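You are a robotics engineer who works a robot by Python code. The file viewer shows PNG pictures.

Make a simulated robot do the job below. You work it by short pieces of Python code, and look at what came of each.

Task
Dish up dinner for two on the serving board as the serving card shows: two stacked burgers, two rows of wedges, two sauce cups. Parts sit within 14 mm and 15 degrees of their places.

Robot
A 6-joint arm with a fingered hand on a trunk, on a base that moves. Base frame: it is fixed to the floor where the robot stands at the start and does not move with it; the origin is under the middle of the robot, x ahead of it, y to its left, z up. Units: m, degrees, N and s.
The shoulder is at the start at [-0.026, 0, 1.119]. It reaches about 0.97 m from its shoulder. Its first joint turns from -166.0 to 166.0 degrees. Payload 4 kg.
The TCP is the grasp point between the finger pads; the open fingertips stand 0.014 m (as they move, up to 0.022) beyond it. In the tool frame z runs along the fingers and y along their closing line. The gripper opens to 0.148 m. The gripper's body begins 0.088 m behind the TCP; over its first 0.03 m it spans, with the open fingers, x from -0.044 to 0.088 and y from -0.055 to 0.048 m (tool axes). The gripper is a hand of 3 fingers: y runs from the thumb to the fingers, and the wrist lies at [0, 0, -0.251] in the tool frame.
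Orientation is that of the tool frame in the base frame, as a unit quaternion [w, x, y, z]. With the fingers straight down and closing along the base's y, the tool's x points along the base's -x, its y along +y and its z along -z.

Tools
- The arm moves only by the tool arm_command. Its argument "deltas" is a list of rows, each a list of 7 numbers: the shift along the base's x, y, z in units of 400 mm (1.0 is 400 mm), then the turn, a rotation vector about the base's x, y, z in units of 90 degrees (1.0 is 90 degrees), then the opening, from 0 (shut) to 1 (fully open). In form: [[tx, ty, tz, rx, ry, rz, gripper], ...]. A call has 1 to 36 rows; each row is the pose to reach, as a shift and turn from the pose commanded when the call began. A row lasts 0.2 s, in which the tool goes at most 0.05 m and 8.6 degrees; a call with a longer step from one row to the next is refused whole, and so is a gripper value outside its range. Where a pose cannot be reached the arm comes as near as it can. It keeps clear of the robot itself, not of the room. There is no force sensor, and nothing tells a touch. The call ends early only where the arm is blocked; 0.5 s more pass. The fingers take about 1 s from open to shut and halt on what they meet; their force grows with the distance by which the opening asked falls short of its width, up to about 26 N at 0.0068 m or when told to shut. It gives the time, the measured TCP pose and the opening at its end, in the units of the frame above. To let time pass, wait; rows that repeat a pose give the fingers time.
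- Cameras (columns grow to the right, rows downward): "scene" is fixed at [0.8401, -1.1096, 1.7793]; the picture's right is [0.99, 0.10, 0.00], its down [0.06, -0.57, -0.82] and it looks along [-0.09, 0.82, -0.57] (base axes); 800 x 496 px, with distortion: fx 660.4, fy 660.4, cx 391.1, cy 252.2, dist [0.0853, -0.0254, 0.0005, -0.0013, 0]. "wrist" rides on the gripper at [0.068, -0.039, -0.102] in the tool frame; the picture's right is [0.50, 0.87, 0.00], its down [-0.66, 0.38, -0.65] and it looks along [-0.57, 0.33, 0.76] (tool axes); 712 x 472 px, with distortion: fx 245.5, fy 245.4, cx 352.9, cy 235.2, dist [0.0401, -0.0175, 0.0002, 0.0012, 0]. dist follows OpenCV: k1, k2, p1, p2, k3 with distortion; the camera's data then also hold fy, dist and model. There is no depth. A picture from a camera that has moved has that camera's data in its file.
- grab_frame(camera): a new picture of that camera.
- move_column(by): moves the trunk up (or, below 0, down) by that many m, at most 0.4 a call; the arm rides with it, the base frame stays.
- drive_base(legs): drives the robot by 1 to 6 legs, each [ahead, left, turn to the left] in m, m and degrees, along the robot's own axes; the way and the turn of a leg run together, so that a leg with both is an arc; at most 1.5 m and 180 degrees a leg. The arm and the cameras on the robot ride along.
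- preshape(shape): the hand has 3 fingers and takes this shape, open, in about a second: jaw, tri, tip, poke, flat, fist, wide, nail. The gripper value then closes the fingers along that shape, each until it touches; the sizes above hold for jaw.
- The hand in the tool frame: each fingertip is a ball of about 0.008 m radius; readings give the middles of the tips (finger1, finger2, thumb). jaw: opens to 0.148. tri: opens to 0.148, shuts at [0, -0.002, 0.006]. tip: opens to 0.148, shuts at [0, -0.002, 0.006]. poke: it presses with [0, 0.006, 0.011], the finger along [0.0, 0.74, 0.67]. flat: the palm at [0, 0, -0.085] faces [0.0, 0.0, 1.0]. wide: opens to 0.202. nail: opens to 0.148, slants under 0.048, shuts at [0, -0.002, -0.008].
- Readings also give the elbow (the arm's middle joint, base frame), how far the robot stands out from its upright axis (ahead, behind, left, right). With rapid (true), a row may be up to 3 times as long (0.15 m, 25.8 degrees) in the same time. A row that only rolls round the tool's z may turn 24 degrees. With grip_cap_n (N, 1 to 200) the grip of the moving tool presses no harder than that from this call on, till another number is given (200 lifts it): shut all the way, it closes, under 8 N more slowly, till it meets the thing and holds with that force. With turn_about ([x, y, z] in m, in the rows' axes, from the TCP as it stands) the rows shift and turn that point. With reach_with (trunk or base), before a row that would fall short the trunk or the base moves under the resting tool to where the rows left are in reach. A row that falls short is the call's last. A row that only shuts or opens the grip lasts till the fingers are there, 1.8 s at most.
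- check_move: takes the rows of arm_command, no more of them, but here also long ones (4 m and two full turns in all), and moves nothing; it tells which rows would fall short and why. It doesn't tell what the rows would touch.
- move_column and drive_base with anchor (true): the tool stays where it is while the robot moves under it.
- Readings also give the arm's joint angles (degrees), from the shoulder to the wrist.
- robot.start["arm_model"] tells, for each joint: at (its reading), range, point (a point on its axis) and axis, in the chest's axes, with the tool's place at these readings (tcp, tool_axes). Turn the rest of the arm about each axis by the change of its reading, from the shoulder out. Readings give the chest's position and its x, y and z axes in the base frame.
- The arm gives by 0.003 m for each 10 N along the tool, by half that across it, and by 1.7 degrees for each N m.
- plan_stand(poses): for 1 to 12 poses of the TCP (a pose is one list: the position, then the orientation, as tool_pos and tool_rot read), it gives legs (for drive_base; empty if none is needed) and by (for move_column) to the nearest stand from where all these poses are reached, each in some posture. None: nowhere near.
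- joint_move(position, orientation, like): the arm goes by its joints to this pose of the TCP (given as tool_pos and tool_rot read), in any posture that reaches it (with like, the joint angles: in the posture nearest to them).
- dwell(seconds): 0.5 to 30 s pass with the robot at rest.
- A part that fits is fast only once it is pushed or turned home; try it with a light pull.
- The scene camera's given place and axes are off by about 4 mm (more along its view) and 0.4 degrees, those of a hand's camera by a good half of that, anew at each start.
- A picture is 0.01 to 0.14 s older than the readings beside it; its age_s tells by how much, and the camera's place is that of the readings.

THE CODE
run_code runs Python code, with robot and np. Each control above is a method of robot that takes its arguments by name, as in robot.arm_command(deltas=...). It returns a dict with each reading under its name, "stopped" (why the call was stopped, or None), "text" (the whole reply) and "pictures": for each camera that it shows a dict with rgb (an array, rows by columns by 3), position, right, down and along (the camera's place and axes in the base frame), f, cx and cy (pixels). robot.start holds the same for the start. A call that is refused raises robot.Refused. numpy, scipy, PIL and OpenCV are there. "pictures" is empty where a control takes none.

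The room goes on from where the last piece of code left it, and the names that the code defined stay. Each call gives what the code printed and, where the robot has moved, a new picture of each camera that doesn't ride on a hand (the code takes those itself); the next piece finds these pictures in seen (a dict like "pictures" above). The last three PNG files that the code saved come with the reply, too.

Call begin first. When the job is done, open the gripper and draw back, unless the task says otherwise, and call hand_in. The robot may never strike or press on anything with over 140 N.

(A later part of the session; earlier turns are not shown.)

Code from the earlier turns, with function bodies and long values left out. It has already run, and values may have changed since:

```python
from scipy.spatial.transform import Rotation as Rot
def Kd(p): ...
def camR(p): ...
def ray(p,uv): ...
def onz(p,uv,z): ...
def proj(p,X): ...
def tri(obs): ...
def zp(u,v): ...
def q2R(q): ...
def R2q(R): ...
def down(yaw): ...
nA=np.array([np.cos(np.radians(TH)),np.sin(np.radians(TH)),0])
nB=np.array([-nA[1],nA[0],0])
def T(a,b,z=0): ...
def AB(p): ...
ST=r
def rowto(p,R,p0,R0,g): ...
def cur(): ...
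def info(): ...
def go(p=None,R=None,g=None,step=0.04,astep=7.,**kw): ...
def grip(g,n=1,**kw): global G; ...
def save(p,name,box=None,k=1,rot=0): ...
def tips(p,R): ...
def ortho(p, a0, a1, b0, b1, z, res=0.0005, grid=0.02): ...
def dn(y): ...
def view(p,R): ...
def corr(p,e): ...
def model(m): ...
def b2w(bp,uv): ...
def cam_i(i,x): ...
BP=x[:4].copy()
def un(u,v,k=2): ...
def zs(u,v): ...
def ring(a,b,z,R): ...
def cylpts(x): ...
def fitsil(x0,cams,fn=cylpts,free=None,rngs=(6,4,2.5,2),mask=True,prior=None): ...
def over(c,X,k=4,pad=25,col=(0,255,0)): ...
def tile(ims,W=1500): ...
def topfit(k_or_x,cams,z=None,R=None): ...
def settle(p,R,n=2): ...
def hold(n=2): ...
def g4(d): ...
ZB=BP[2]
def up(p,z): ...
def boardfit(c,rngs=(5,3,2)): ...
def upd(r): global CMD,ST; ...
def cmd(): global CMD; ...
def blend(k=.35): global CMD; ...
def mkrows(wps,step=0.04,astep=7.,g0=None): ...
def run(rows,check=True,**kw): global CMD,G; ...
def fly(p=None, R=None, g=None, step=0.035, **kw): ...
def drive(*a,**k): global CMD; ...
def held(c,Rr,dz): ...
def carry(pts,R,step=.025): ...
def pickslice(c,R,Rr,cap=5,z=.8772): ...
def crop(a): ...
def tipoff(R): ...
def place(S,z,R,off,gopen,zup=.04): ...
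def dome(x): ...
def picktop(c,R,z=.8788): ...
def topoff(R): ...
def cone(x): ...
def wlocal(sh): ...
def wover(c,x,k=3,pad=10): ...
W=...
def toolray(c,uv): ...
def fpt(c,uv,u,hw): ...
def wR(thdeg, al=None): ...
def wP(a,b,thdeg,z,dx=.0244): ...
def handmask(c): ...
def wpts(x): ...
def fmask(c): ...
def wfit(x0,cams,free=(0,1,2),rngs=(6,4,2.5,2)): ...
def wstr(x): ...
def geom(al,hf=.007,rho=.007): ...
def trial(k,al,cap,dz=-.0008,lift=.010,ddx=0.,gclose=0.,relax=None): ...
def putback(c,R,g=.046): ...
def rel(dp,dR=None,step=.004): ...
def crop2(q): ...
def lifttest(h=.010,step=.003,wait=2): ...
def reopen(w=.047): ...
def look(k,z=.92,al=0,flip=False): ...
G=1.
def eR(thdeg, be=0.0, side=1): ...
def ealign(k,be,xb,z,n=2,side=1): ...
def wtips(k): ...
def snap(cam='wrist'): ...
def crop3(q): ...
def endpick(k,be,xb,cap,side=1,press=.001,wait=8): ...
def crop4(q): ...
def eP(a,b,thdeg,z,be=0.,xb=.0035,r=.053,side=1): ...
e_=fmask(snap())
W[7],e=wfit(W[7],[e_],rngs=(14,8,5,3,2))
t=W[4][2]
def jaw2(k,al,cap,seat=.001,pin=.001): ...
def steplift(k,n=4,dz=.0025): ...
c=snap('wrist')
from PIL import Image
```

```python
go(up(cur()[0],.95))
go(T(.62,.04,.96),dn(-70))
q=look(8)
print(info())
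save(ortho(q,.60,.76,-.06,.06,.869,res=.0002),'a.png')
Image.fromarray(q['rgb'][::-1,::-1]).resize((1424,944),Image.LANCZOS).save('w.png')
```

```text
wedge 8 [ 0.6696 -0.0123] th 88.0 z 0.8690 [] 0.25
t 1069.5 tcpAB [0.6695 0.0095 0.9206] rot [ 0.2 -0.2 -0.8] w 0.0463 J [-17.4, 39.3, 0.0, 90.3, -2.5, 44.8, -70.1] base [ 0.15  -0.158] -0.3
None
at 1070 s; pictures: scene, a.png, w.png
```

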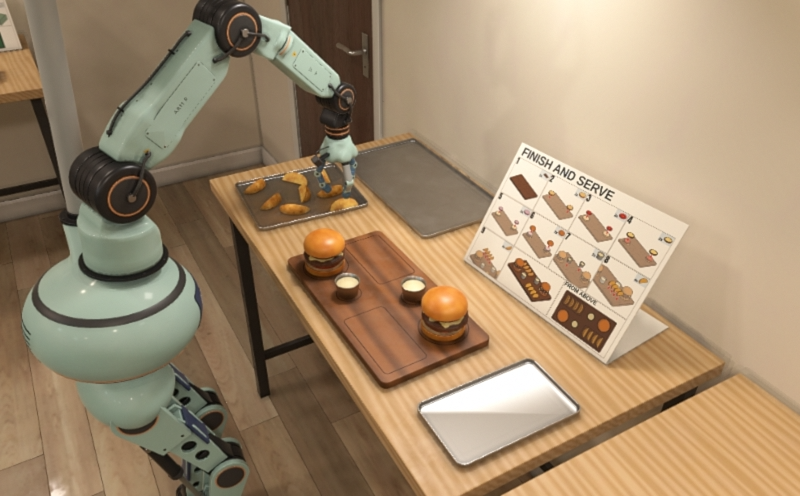

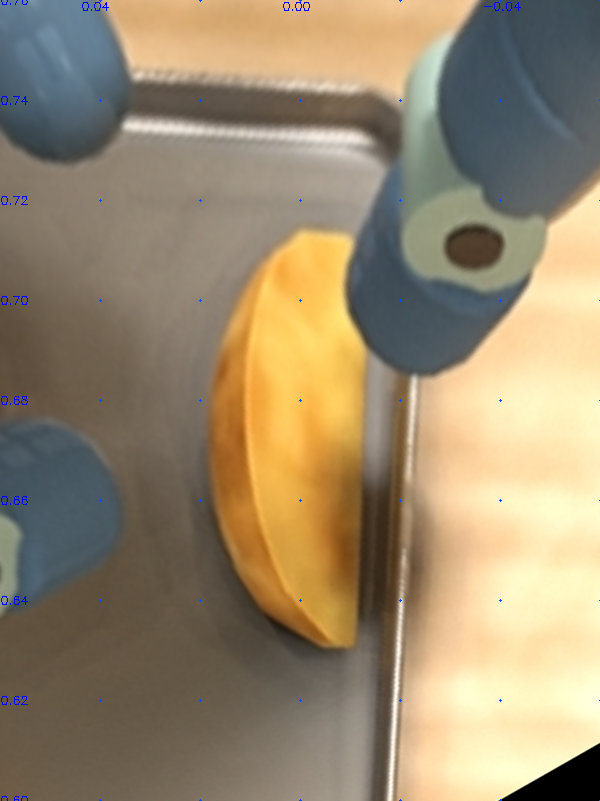

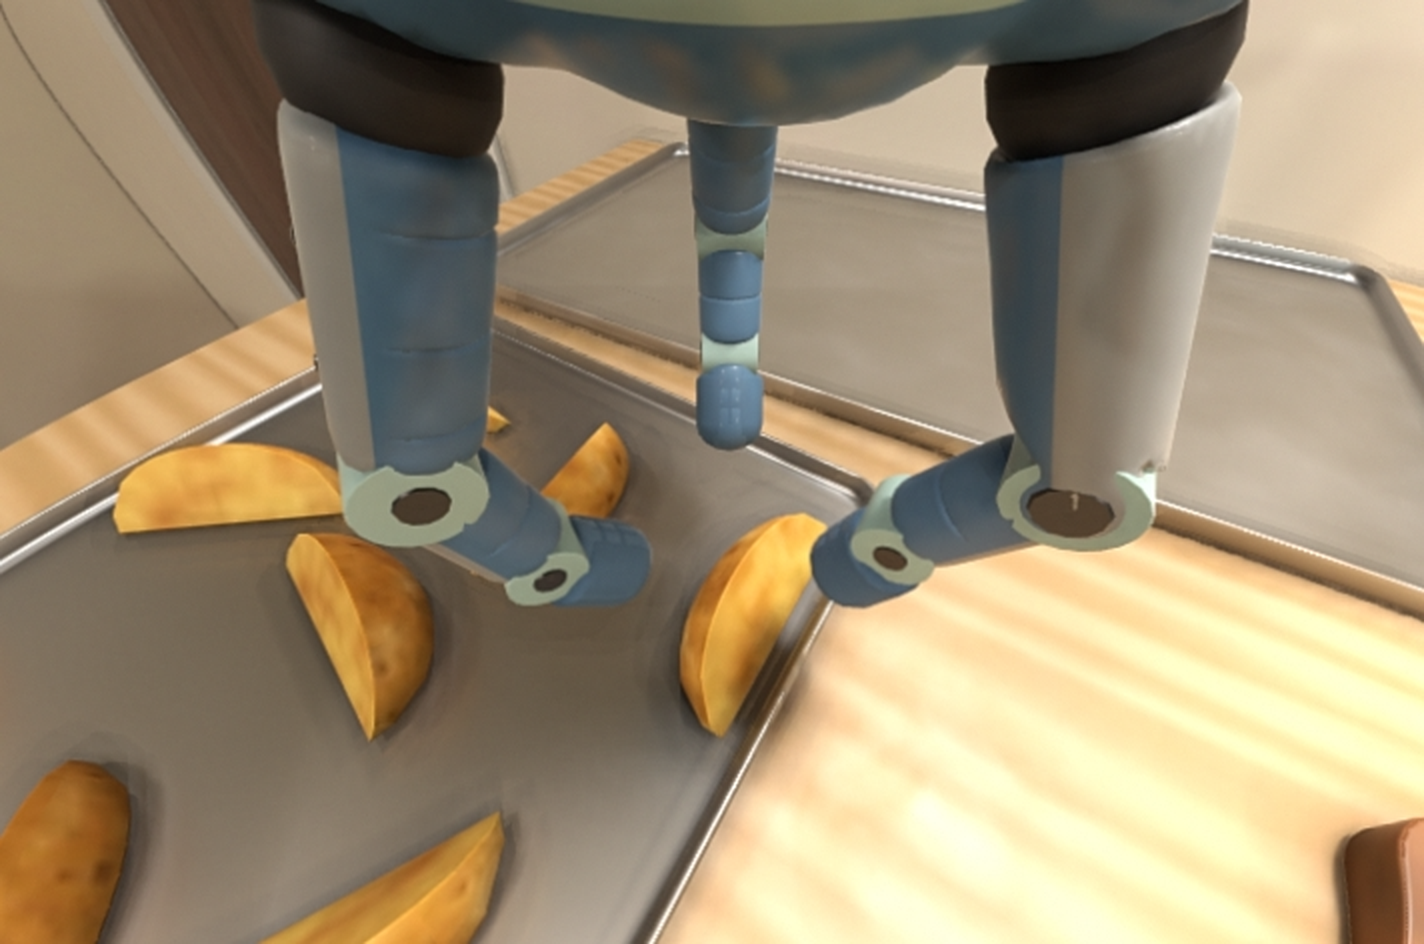

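```python
def axis(k):
    t=W[k][2];return -np.sin(t)*nA+np.cos(t)*nB
def rdir(k):
    t=W[k][2];return np.cos(t)*nA+np.sin(t)*nB
def rotabout(c,Rd,n,**kw):
    p,R=cmd();rv=Rd.as_rotvec();rows=[]
    for i in range(1,n+1):
        Q=Rot.from_rotvec(rv*i/n);rows.append((c+Q.apply(p-c),Q*R,G))
    return run(rows,**kw)
def view(q): return q['rgb'][::-1,::-1][150:400,220:500]
jaw2(8,25,3)
print(wtips(8).tolist())
ims=[view(snap())]
c=tips(*cur())[:2].mean(0)
for i in range(2):
    rotabout(c,Rot.from_rotvec(axis(8)*np.radians(6)),3);hold(2);ims.append(view(snap()));print(wtips(8).tolist(),ST['grip_width'])
save(tile(ims),'b.png',k=2)
print(info())
```

```text
rt 0.026701095338455653
[[0.0458, 0.0245, 0.8745], [0.0458, -0.0222, 0.8742], [0.01, 0.0006, 0.8898]]
0.0226 [[0.0099, 0.0064, 0.0036], [-0.0111, 0.0062, 0.0047], [0.0001, -0.0233, 0.0056]]
0.0214 [[0.0098, 0.0053, 0.0055], [-0.0107, 0.0061, 0.0048], [-0.0001, -0.024, 0.0059]]
[[0.0376, 0.0095, 0.8745], [0.0387, -0.011, 0.8748], [0.0109, -0.0005, 0.8865]]
[[0.0369, 0.0096, 0.875], [0.0383, -0.0108, 0.8753], [0.0123, -0.0004, 0.8885]] 0.0216
[[0.0358, 0.01, 0.8746], [0.0384, -0.0116, 0.8745], [0.014, -0.0012, 0.8906]] 0.0216
t 1082.7 tcpAB [0.6719 0.0236 0.8819] rot [-32.  -20.    3.7] w 0.0216 J [-31.3, 58.6, 0.0, 68.0, -34.7, 74.6, -38.8] base [ 0.15  -0.158] -0.3
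None
at 1083 s; pictures: scene, b.png
```

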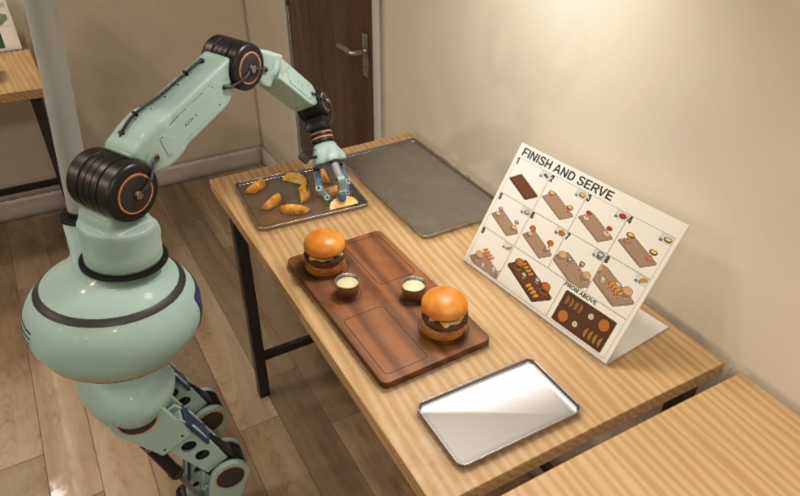

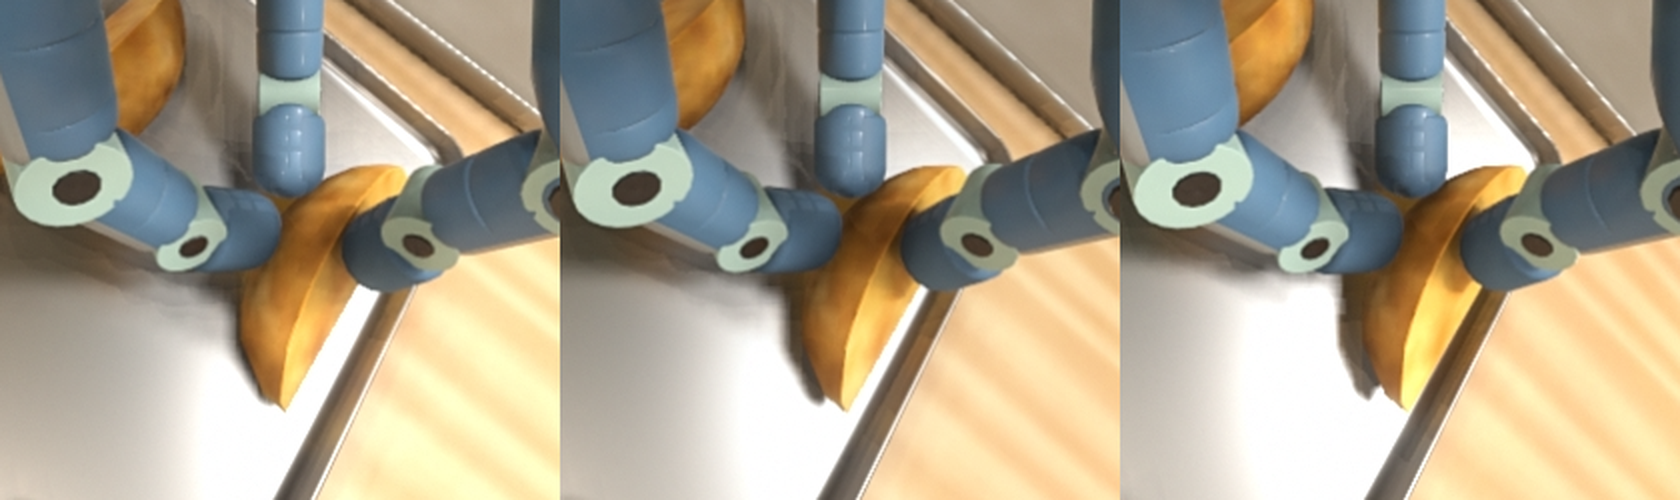

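```python
def rolled(x,gam):
    # pose after rolling about the skin's bottom edge
    g=np.radians(gam);y=np.r_[x[:8],g,0.];d=.015*(1-np.cos(g));y[0]+=d*np.cos(x[2]);y[1]+=d*np.sin(x[2]);y[3]+=.015*np.sin(g);return y
def apex(y):
    g=y[8] if len(y)>8 else 0;d=.015*(1-np.cos(g));return np.array([y[0]+d*np.cos(y[2]),y[1]+d*np.sin(y[2]),y[3]+.015*np.sin(g)])
def rstr(y): return 'apex %s th %.1f roll %.1f pitch %.1f skin z %.4f'%(np.round(apex(y),4),np.degrees(y[2]),np.degrees(y[8]),np.degrees(y[9]),y[3]-.015*np.sin(y[8]))
q=fmask(snap());y,e=wfit(rolled(W[8],12),[q],free=(0,1,2,3,8),rngs=(8,5,3,2));print(rstr(y),e);ims=[wover(q,y,k=3,pad=25)]
rotabout(c,Rot.from_rotvec(axis(8)*np.radians(12)),6);hold(2);print(wtips(8).tolist(),ST['grip_width'])
q=fmask(snap());y,e=wfit(rolled(W[8],24),[q],free=(0,1,2,3,8),rngs=(8,5,3,2));print(rstr(y),e);ims.append(wover(q,y,k=3,pad=25))
save(tile(ims),'b.png',k=1.3)
Image.fromarray(q['rgb'][::-1,::-1]).resize((1424,944),Image.LANCZOS).save('w.png')
```

```text
apex [ 0.6703 -0.0098  0.8781] th 85.1 roll 16.7 pitch 0.0 skin z 0.8695 0.14557635385066833
[[0.0358, 0.0101, 0.8747], [0.0361, -0.0105, 0.8748], [0.0192, -0.0003, 0.8941]] 0.0204
apex [ 0.6683 -0.0096  0.886 ] th 83.5 roll 25.8 pitch 0.0 skin z 0.8729 0.21065086173325748
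at 1085 s; pictures: scene, b.png, w.png
```

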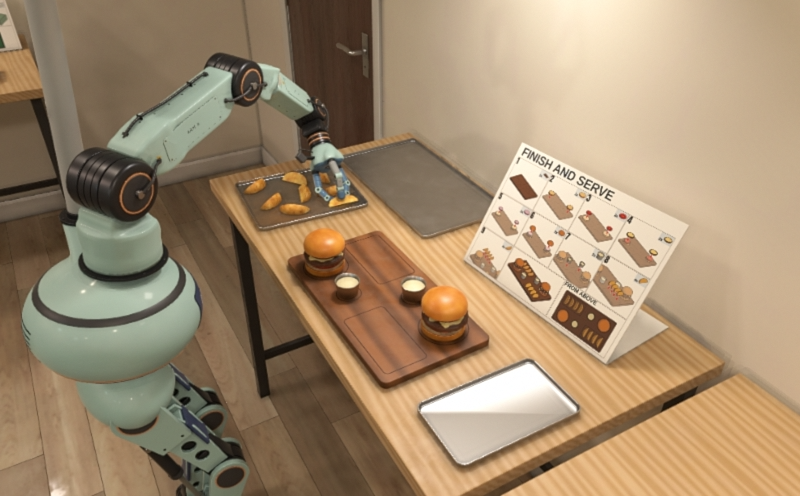

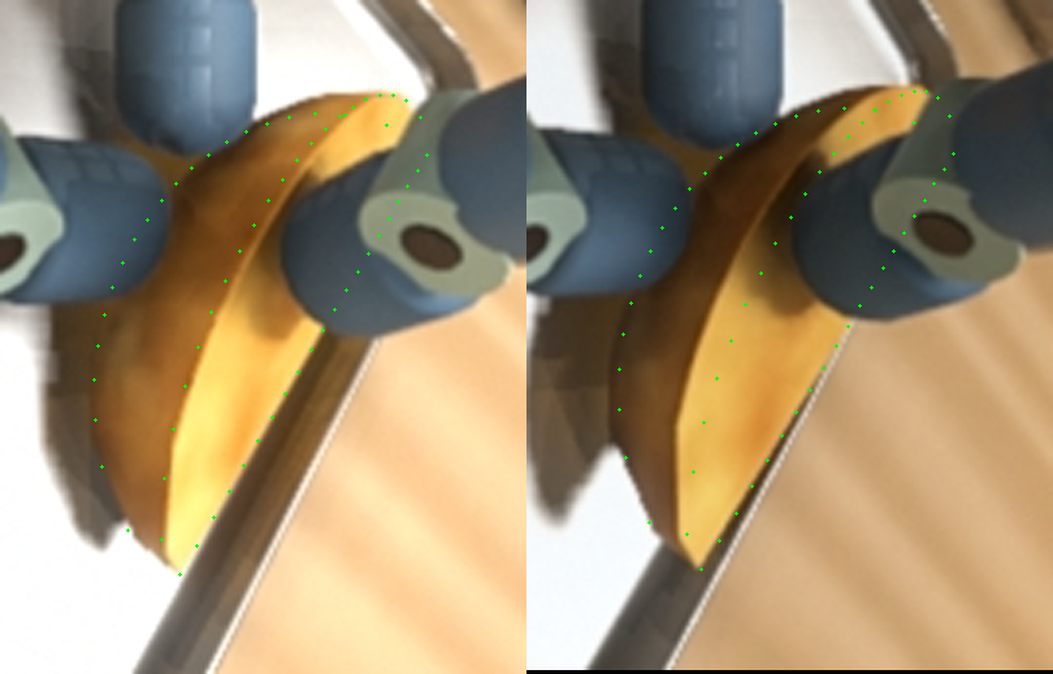

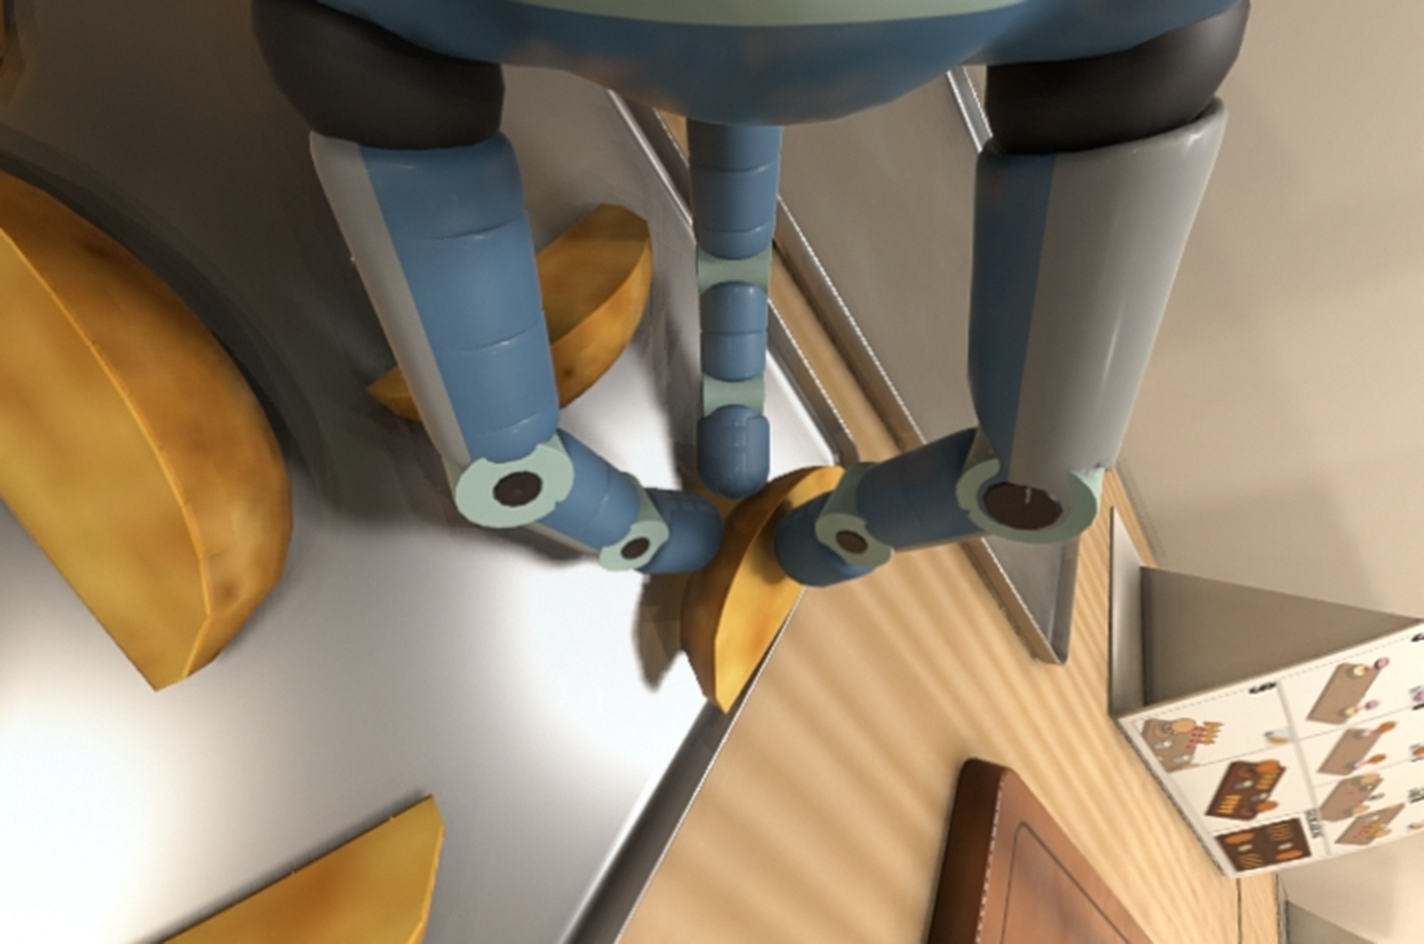

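```python
ims=[view(q)]
for d in (.006,.007,.006):
    rel(-rdir(8)*d,step=.002);hold(2);q=snap();ims.append(view(q));print(wtips(8).tolist(),ST['grip_width'])
save(tile(ims),'b.png',k=1.5)
```

```text
[[0.0307, 0.0072, 0.8748], [0.0316, -0.0079, 0.8736], [0.0123, 0.0001, 0.8936]] 0.017
[[0.0237, 0.0077, 0.8756], [0.0246, -0.0074, 0.8744], [0.0053, 0.0006, 0.8944]] 0.0166
[[0.0166, 0.0072, 0.876], [0.0174, -0.0079, 0.8748], [-0.0018, 0.0001, 0.8948]] 0.0163
at 1089 s; pictures: scene, b.png
```

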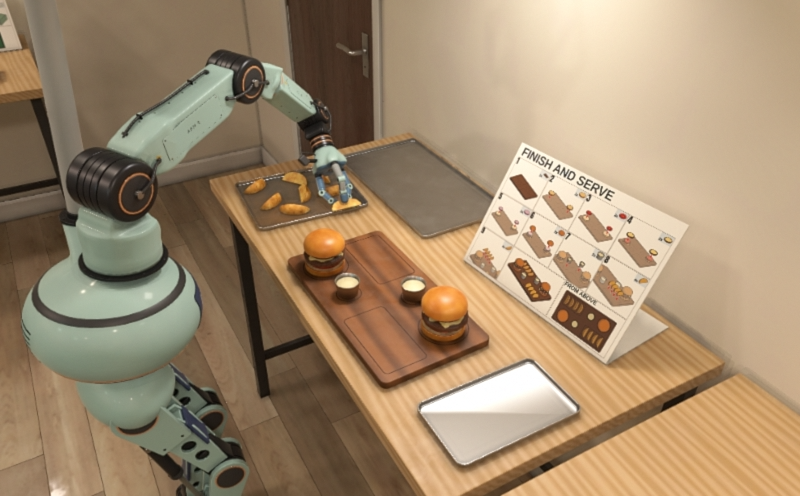

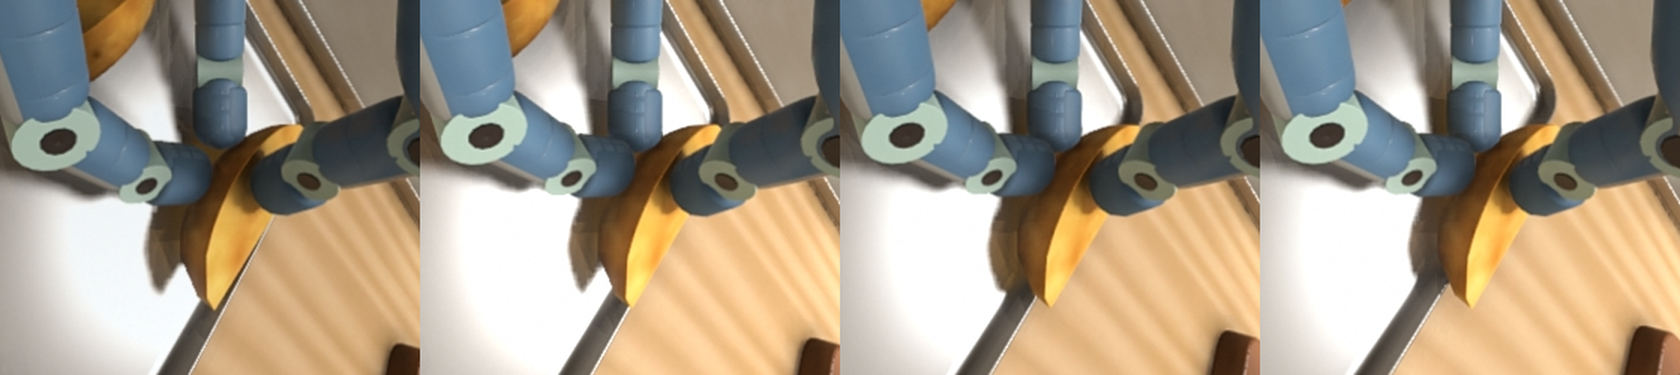

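```python
p,R=cmd();go(p+[0,0,.003],R,g=g4(.030),step=.001);hold(3);ims=[view(snap())]
rel([0,0,.025],step=.005)
x=W[8].copy();x[:2]+=np.array([np.cos(x[2]),np.sin(x[2])])*-.018;W[8]=x
th=np.degrees(x[2]);fly(wP(x[0],x[1],th,.925,.02),wR(th,0),g=g4(.047))
q=fmask(snap());y,e=wfit(rolled(x,28),[q],free=(0,1,2,3,8),rngs=(12,8,5,3,2));print(rstr(y),e)
save(wover(q,y,k=4,pad=25),'b.png')
Image.fromarray(q['rgb'][::-1,::-1]).resize((1424,944),Image.LANCZOS).save('w.png')
```

```text
apex [ 0.6689 -0.0333  0.8851] th 84.5 roll 23.0 pitch 0.0 skin z 0.8734 0.2950649259998994
at 1096 s; pictures: scene, b.png, w.png
```

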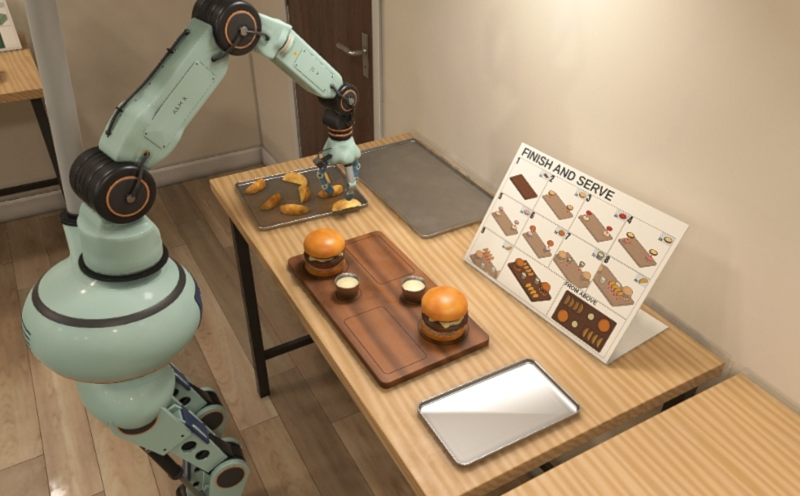

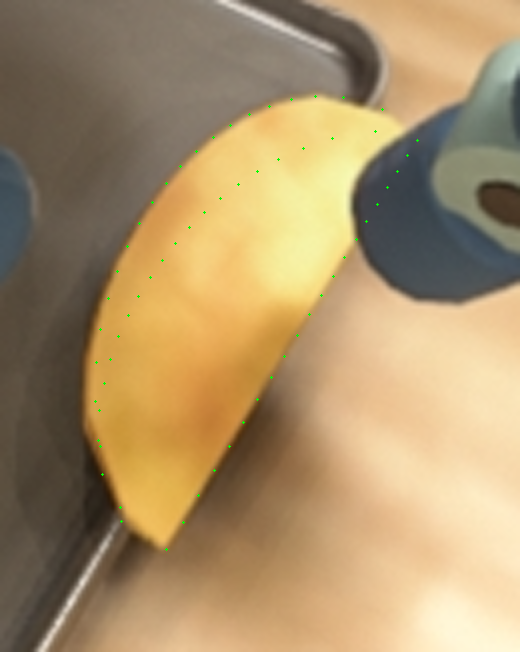

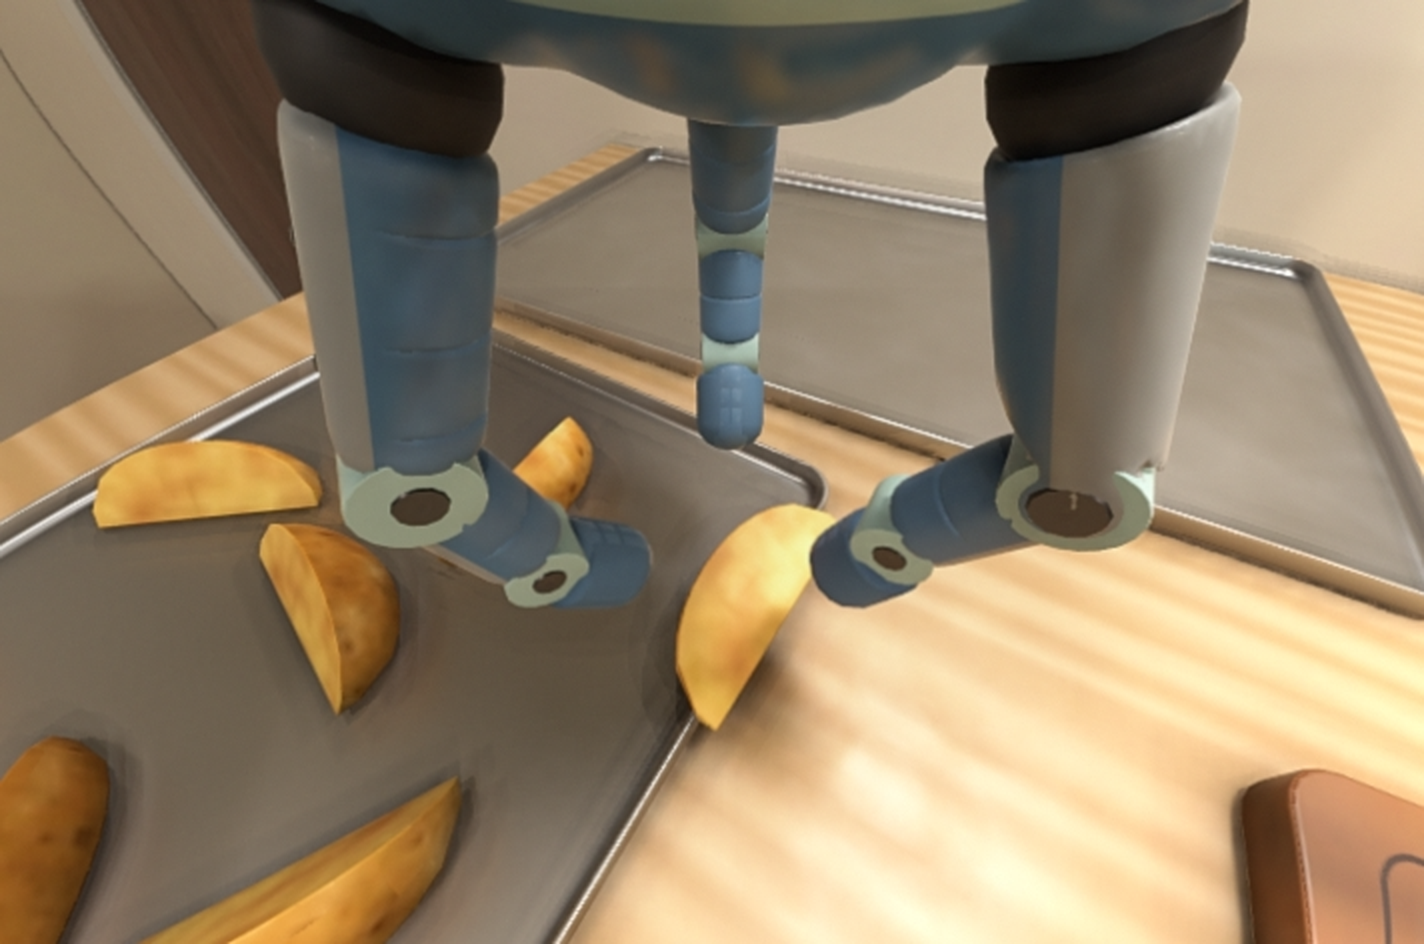

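```python
def leanfit(x,cams,g0=33,rngs=(10,6,4,2.5,2)):
    best=None
    for g in np.arange(g0-15,g0+16,3.):
        try: y,e=wfit(rolled(x,g),cams,free=(0,1,2),rngs=rngs)
        except ValueError: continue
        print(g,rstr(y),round(e,3))
        if best is None or e<best[1]: best=(y,e)
    return best
y,e=leanfit(W[8],[q],35)
save(wover(q,y,k=4,pad=25),'b.png')
```

```text
20.0 apex [ 0.6701 -0.0322  0.8793] th 85.2 roll 20.0 pitch 0.0 skin z 0.8690 0.849
23.0 apex [ 0.67   -0.0324  0.8807] th 85.3 roll 23.0 pitch 0.0 skin z 0.8690 0.54
26.0 apex [ 0.6698 -0.0327  0.8822] th 85.0 roll 26.0 pitch 0.0 skin z 0.8690 0.459
29.0 apex [ 0.6696 -0.033   0.8835] th 84.9 roll 29.0 pitch 0.0 skin z 0.8690 0.409
32.0 apex [ 0.6694 -0.0332  0.8849] th 84.7 roll 32.0 pitch 0.0 skin z 0.8690 0.301
35.0 apex [ 0.6691 -0.0335  0.8862] th 84.6 roll 35.0 pitch 0.0 skin z 0.8690 0.271
38.0 apex [ 0.6688 -0.0336  0.8875] th 84.6 roll 38.0 pitch 0.0 skin z 0.8690 0.302
41.0 apex [ 0.6686 -0.0338  0.8887] th 84.6 roll 41.0 pitch 0.0 skin z 0.8690 0.335
44.0 apex [ 0.6684 -0.0339  0.8898] th 84.6 roll 44.0 pitch 0.0 skin z 0.8690 0.391
47.0 apex [ 0.6682 -0.0341  0.8909] th 84.6 roll 47.0 pitch 0.0 skin z 0.8690 0.336
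at 1096 s; pictures: b.png
```

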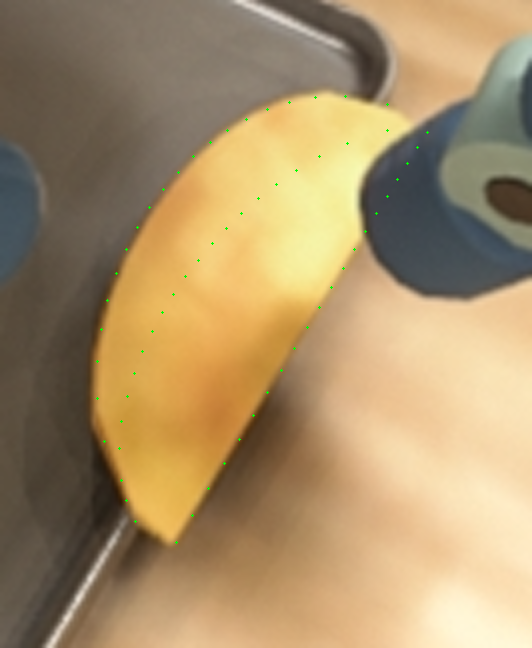

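```python
def leanpick(y,cap=4,dz=-.0017,zf=.8755,dr=0.):
    ap=apex(y);th=np.degrees(y[2]);zt=ap[2]-.002+dz;A=np.arcsin((zt-zf)/.0385);al=np.degrees(A);R=wR(th,al)
    r=-.0065+.0257*np.cos(A)+.006*np.sin(A)+dr;z=zt-.0257*np.sin(A)+.006*np.cos(A);c=wP(ap[0],ap[1],th,z,r);print('al',al,'z',z)
    fly(up(c,.912),R,g=g4(.047),step=.012);fly(up(c,z+.008),R,step=.006);go(c,R,step=.003);hold(2)
    a=snap();grip(g4(.039),n=2,grip_cap_n=cap);grip(0,n=1);hold(6);print(ST['grip_width'],ST['fingertips']);return a
a=leanpick(y);ims=[view(a),view(snap())]
for h in (.004,.008):
    rel([0,0,h],step=.002);hold(2);ims.append(view(snap()));print(ST['tool_pos'][2],ST['grip_width'],ST['fingertips'])
upd(robot.dwell(seconds=3));ims.append(view(snap()));print(ST['grip_width'],ST['fingertips'])
save(tile(ims,900),'b.png',k=1.8)
```

```text
al 10.486719457728 z 0.8837294801713355
0.0286 [[0.0171, 0.0109, 0.0058], [-0.0192, 0.011, 0.0055], [0.0002, -0.0231, 0.0057]]
0.8875 0.0284 [[0.0171, 0.0109, 0.0058], [-0.0192, 0.011, 0.0055], [0.0002, -0.0231, 0.0057]]
0.8954 0.0283 [[0.0171, 0.0109, 0.0058], [-0.0192, 0.011, 0.0055], [0.0002, -0.0231, 0.0057]]
0.0283 [[0.0171, 0.0109, 0.0058], [-0.0192, 0.011, 0.0055], [0.0002, -0.0231, 0.0057]]
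at 1110 s; pictures: scene, b.png
```

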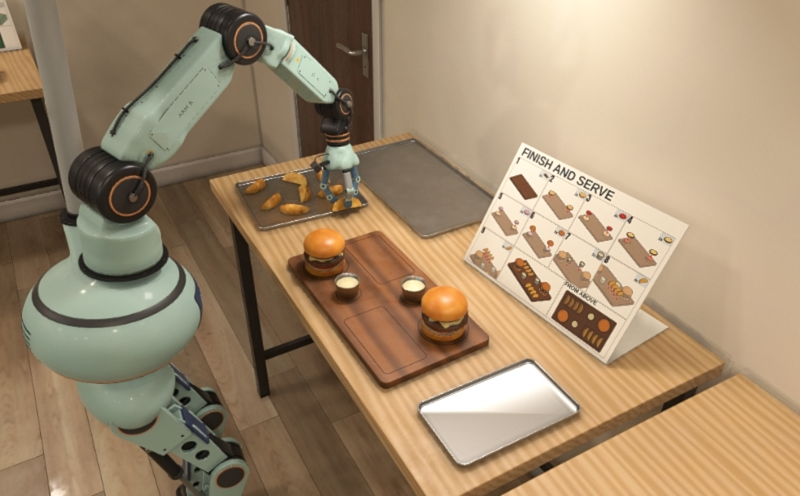

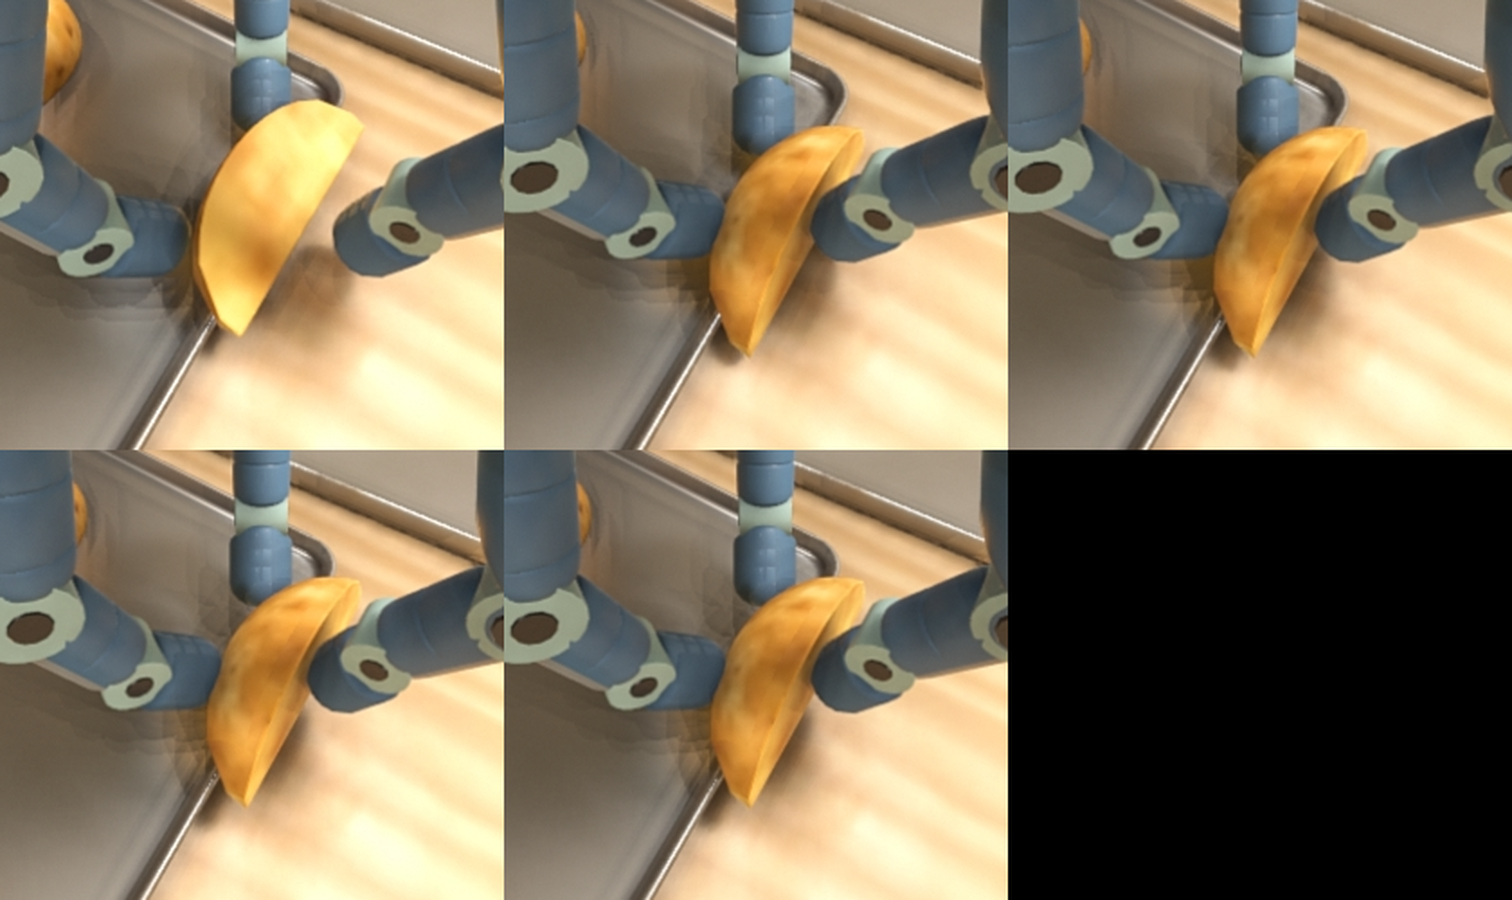

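```python
rel([0,0,.03],step=.005);hold(2)
q=fmask(snap());p,R=cur();print(info())
def handguess(roll):
    p,R=cur();tp=AB(tips(p,R));d=tp[:2].mean(0)-tp[2];th=np.arctan2(d[1],d[0]);m=(tp[:2].mean(0)+tp[2])/2
    return np.r_[m[0]-.017*np.cos(th),m[1]-.017*np.sin(th),th,m[2]-.004,W[8][4:8],np.radians(roll),0.]
ims=[]
for g in (-25,-10,5):
    y,e=wfit(handguess(g),[q],free=(0,1,2,3,8),rngs=(14,10,6,4,2.5,2));print(rstr(y),e);ims.append(wover(q,y,k=3,pad=25))
print(AB(tips(p,R)))
save(tile(ims,1800),'b.png',k=1.2)
```

```text
t 1112.4 tcpAB [ 0.6713 -0.0132  0.9261] rot [-8.9 -5.9 -5. ] w 0.0283 J [-19.5, 40.7, 0.0, 87.2, -14.6, 52.1, -55.5] base [ 0.15  -0.158] -0.3
None
apex [ 0.6686 -0.0348  0.9137] th 84.8 roll -22.7 pitch 0.0 skin z 0.9253 0.28672525039442354
apex [ 0.6685 -0.0348  0.9138] th 84.8 roll -22.9 pitch 0.0 skin z 0.9254 0.2345817665155293
apex [ 0.6686 -0.0348  0.9137] th 84.8 roll -22.7 pitch 0.0 skin z 0.9253 0.22366214545657317
[[ 0.65523259 -0.00200354  0.91842352]
 [ 0.69138088 -0.00532763  0.91862739]
 [ 0.6688685  -0.03686833  0.92475821]]
at 1112 s; pictures: scene, b.png
```

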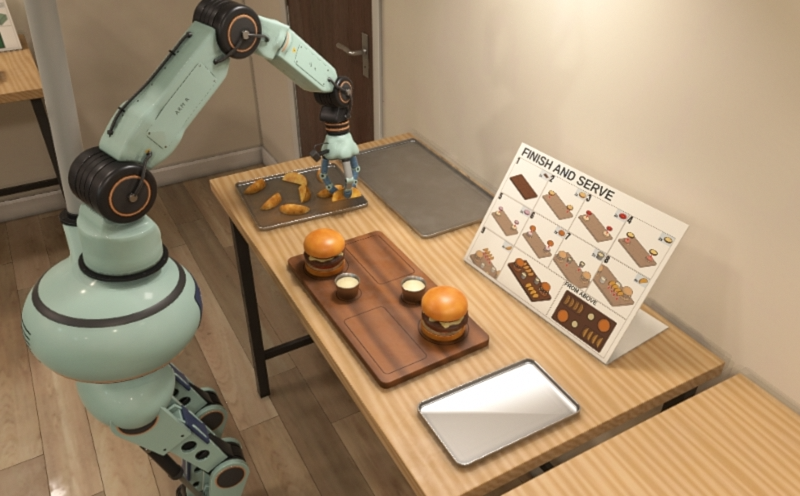

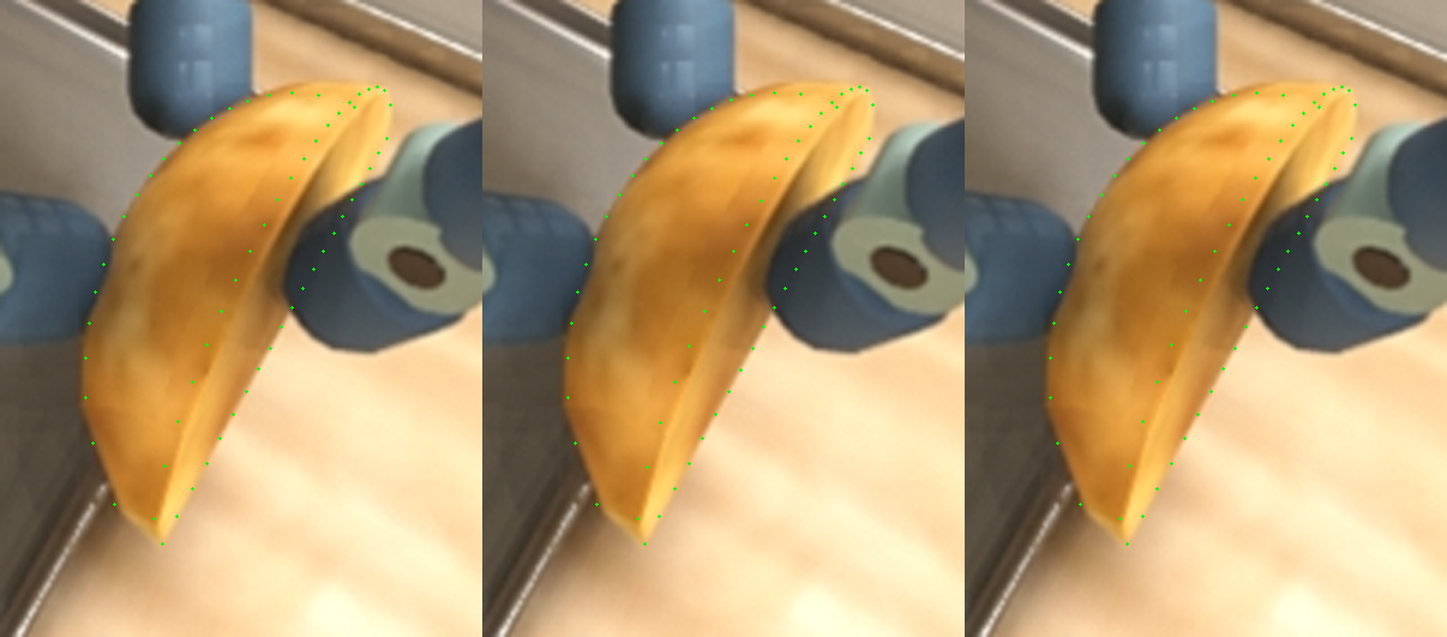

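```python
print(BP)
def inhand(y):
    p,R=cur();ap=apex(y);th=y[2];tp=tips(p,R)
    return R.inv().apply(T(*ap)-p), R.inv().apply(-np.sin(th)*nA+np.cos(th)*nB)
APH,AXH=inhand(y);print(APH,AXH)
def slot(i):
    # 0..3 near right (from the middle outward), 4..7 far left
    sg=1 if i<4 else -1;u=sg*(.1214-.063+.042*(i%4));v=-sg*.0617
    return u,v,sg
def slotapex(i):
    u,v,sg=slot(i);return b2w(BP,(u+sg*.015,v))
print([slotapex(i) for i in range(8)])
R0=cmd()[1]
carry([up(cur()[0],.96),T(.66,-.22,.96)],R0,step=.02)
Rn=wR(91.85,10.5)
carry([T(.60,-.39,.96),T(.519,-.447,.96)],Rn,step=.02)
q=snap();print(ST['grip_width'],ST['fingertips'])
Image.fromarray(q['rgb'][::-1,::-1]).resize((1424,944),Image.LANCZOS).save('w.png')
save(ortho(q,.44,.62,-.60,-.34,ZB,res=.0003),'a.png')
```

```text
[ 0.57802675 -0.39378297  0.88237059  0.03226067]
[ 0.00066884 -0.01905382  0.01616087] [ 0.9999837  -0.00488783  0.00295034]
[array([[ 0.69272145, -0.09644491,  0.88237059]]), array([[ 0.71743712, -0.13040275,  0.88237059]]), array([[ 0.7421528 , -0.1643606 ,  0.88237059]]), array([[ 0.76686847, -0.19831845,  0.88237059]]), array([[0.70610567, 0.09486286, 0.88237059]]), array([[0.68138999, 0.12882071, 0.88237059]]), array([[0.65667432, 0.16277856, 0.88237059]]), array([[0.63195864, 0.19673641, 0.88237059]])]
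0.0284 [[0.0171, 0.0109, 0.0058], [-0.0182, 0.0114, 0.0064], [0.0002, -0.0231, 0.0057]]
at 1120 s; pictures: scene, w.png, a.png
```

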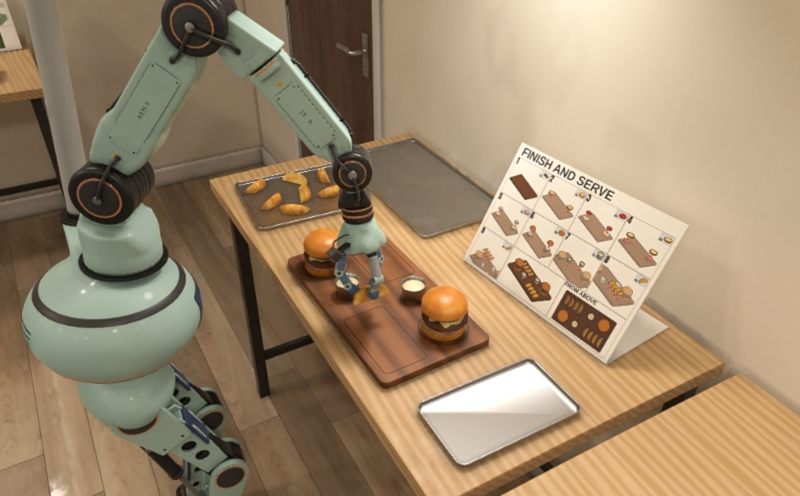

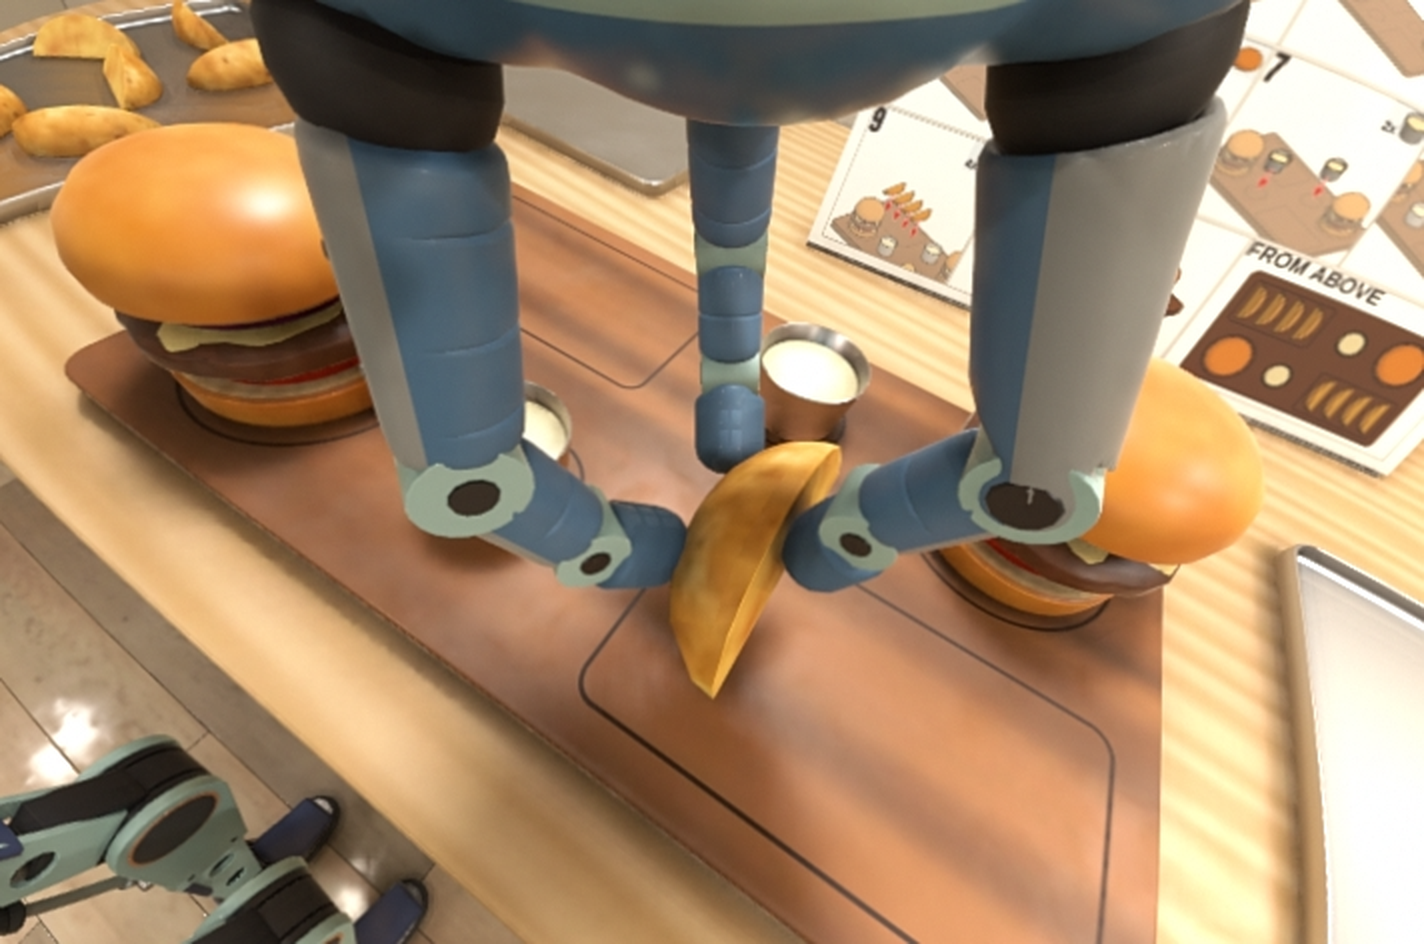

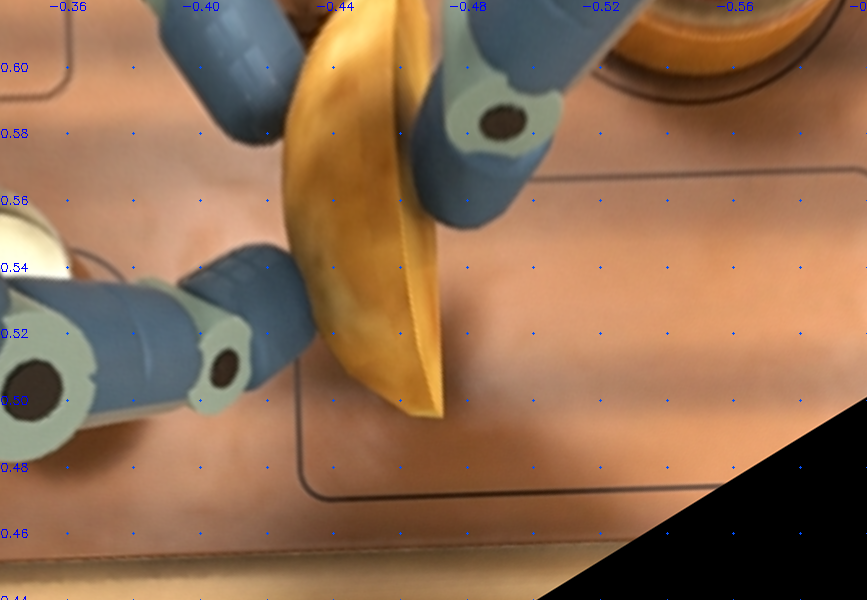

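```python
bp=boardfit(q)
def wtarget(i,R,bp=None):
    bp=BP if bp is None else bp
    u,v,sg=slot(i);tg=b2w(bp,(u+sg*.015,v))[0];return tg-R.apply(APH)
def lowz(R):  # TCP z at which the lowest part touches the board
    tz=(R.apply(np.array(ST['fingertips']))[:,2]).min();return max(ZB+.0045-tz,ZB-R.apply(APH)[2])
c=wtarget(0,Rn,bp);c[2]=lowz(Rn)+.0012;print(AB(c))
fly(up(c,c[2]+.02),Rn,step=.008);q1=snap();bp=boardfit(q1)
c2=wtarget(0,Rn,bp);c2[2]=c[2];print(AB(c2))
fly(up(c2,c2[2]+.006),Rn,step=.004);go(c2,Rn,step=.002);hold(2);q2=snap();print(ST['fingertips'],AB(cur()[0]))
ims=[view(q1),view(q2)]
for w_ in (.034,.040,.046):
    grip(g4(w_),n=3);ims.append(view(snap()));print(ST['grip_width'])
save(tile(ims,900),'b.png',k=1.8)
```

```text
board shift mm [-0.5 -0.2] deg 0.01 85 0.19
[ 0.51824409 -0.44768056  0.89644091]
board shift mm [1.2 0.3] deg -0.05 86 0.41
[ 0.51979662 -0.44708148  0.89644091]
[[0.0171, 0.0109, 0.0058], [-0.0181, 0.0104, 0.0058], [0.0002, -0.0231, 0.0057]] [ 0.51925724 -0.44767811  0.8949    ]
0.0347
0.0405
0.0463
at 1129 s; pictures: scene, b.png
```

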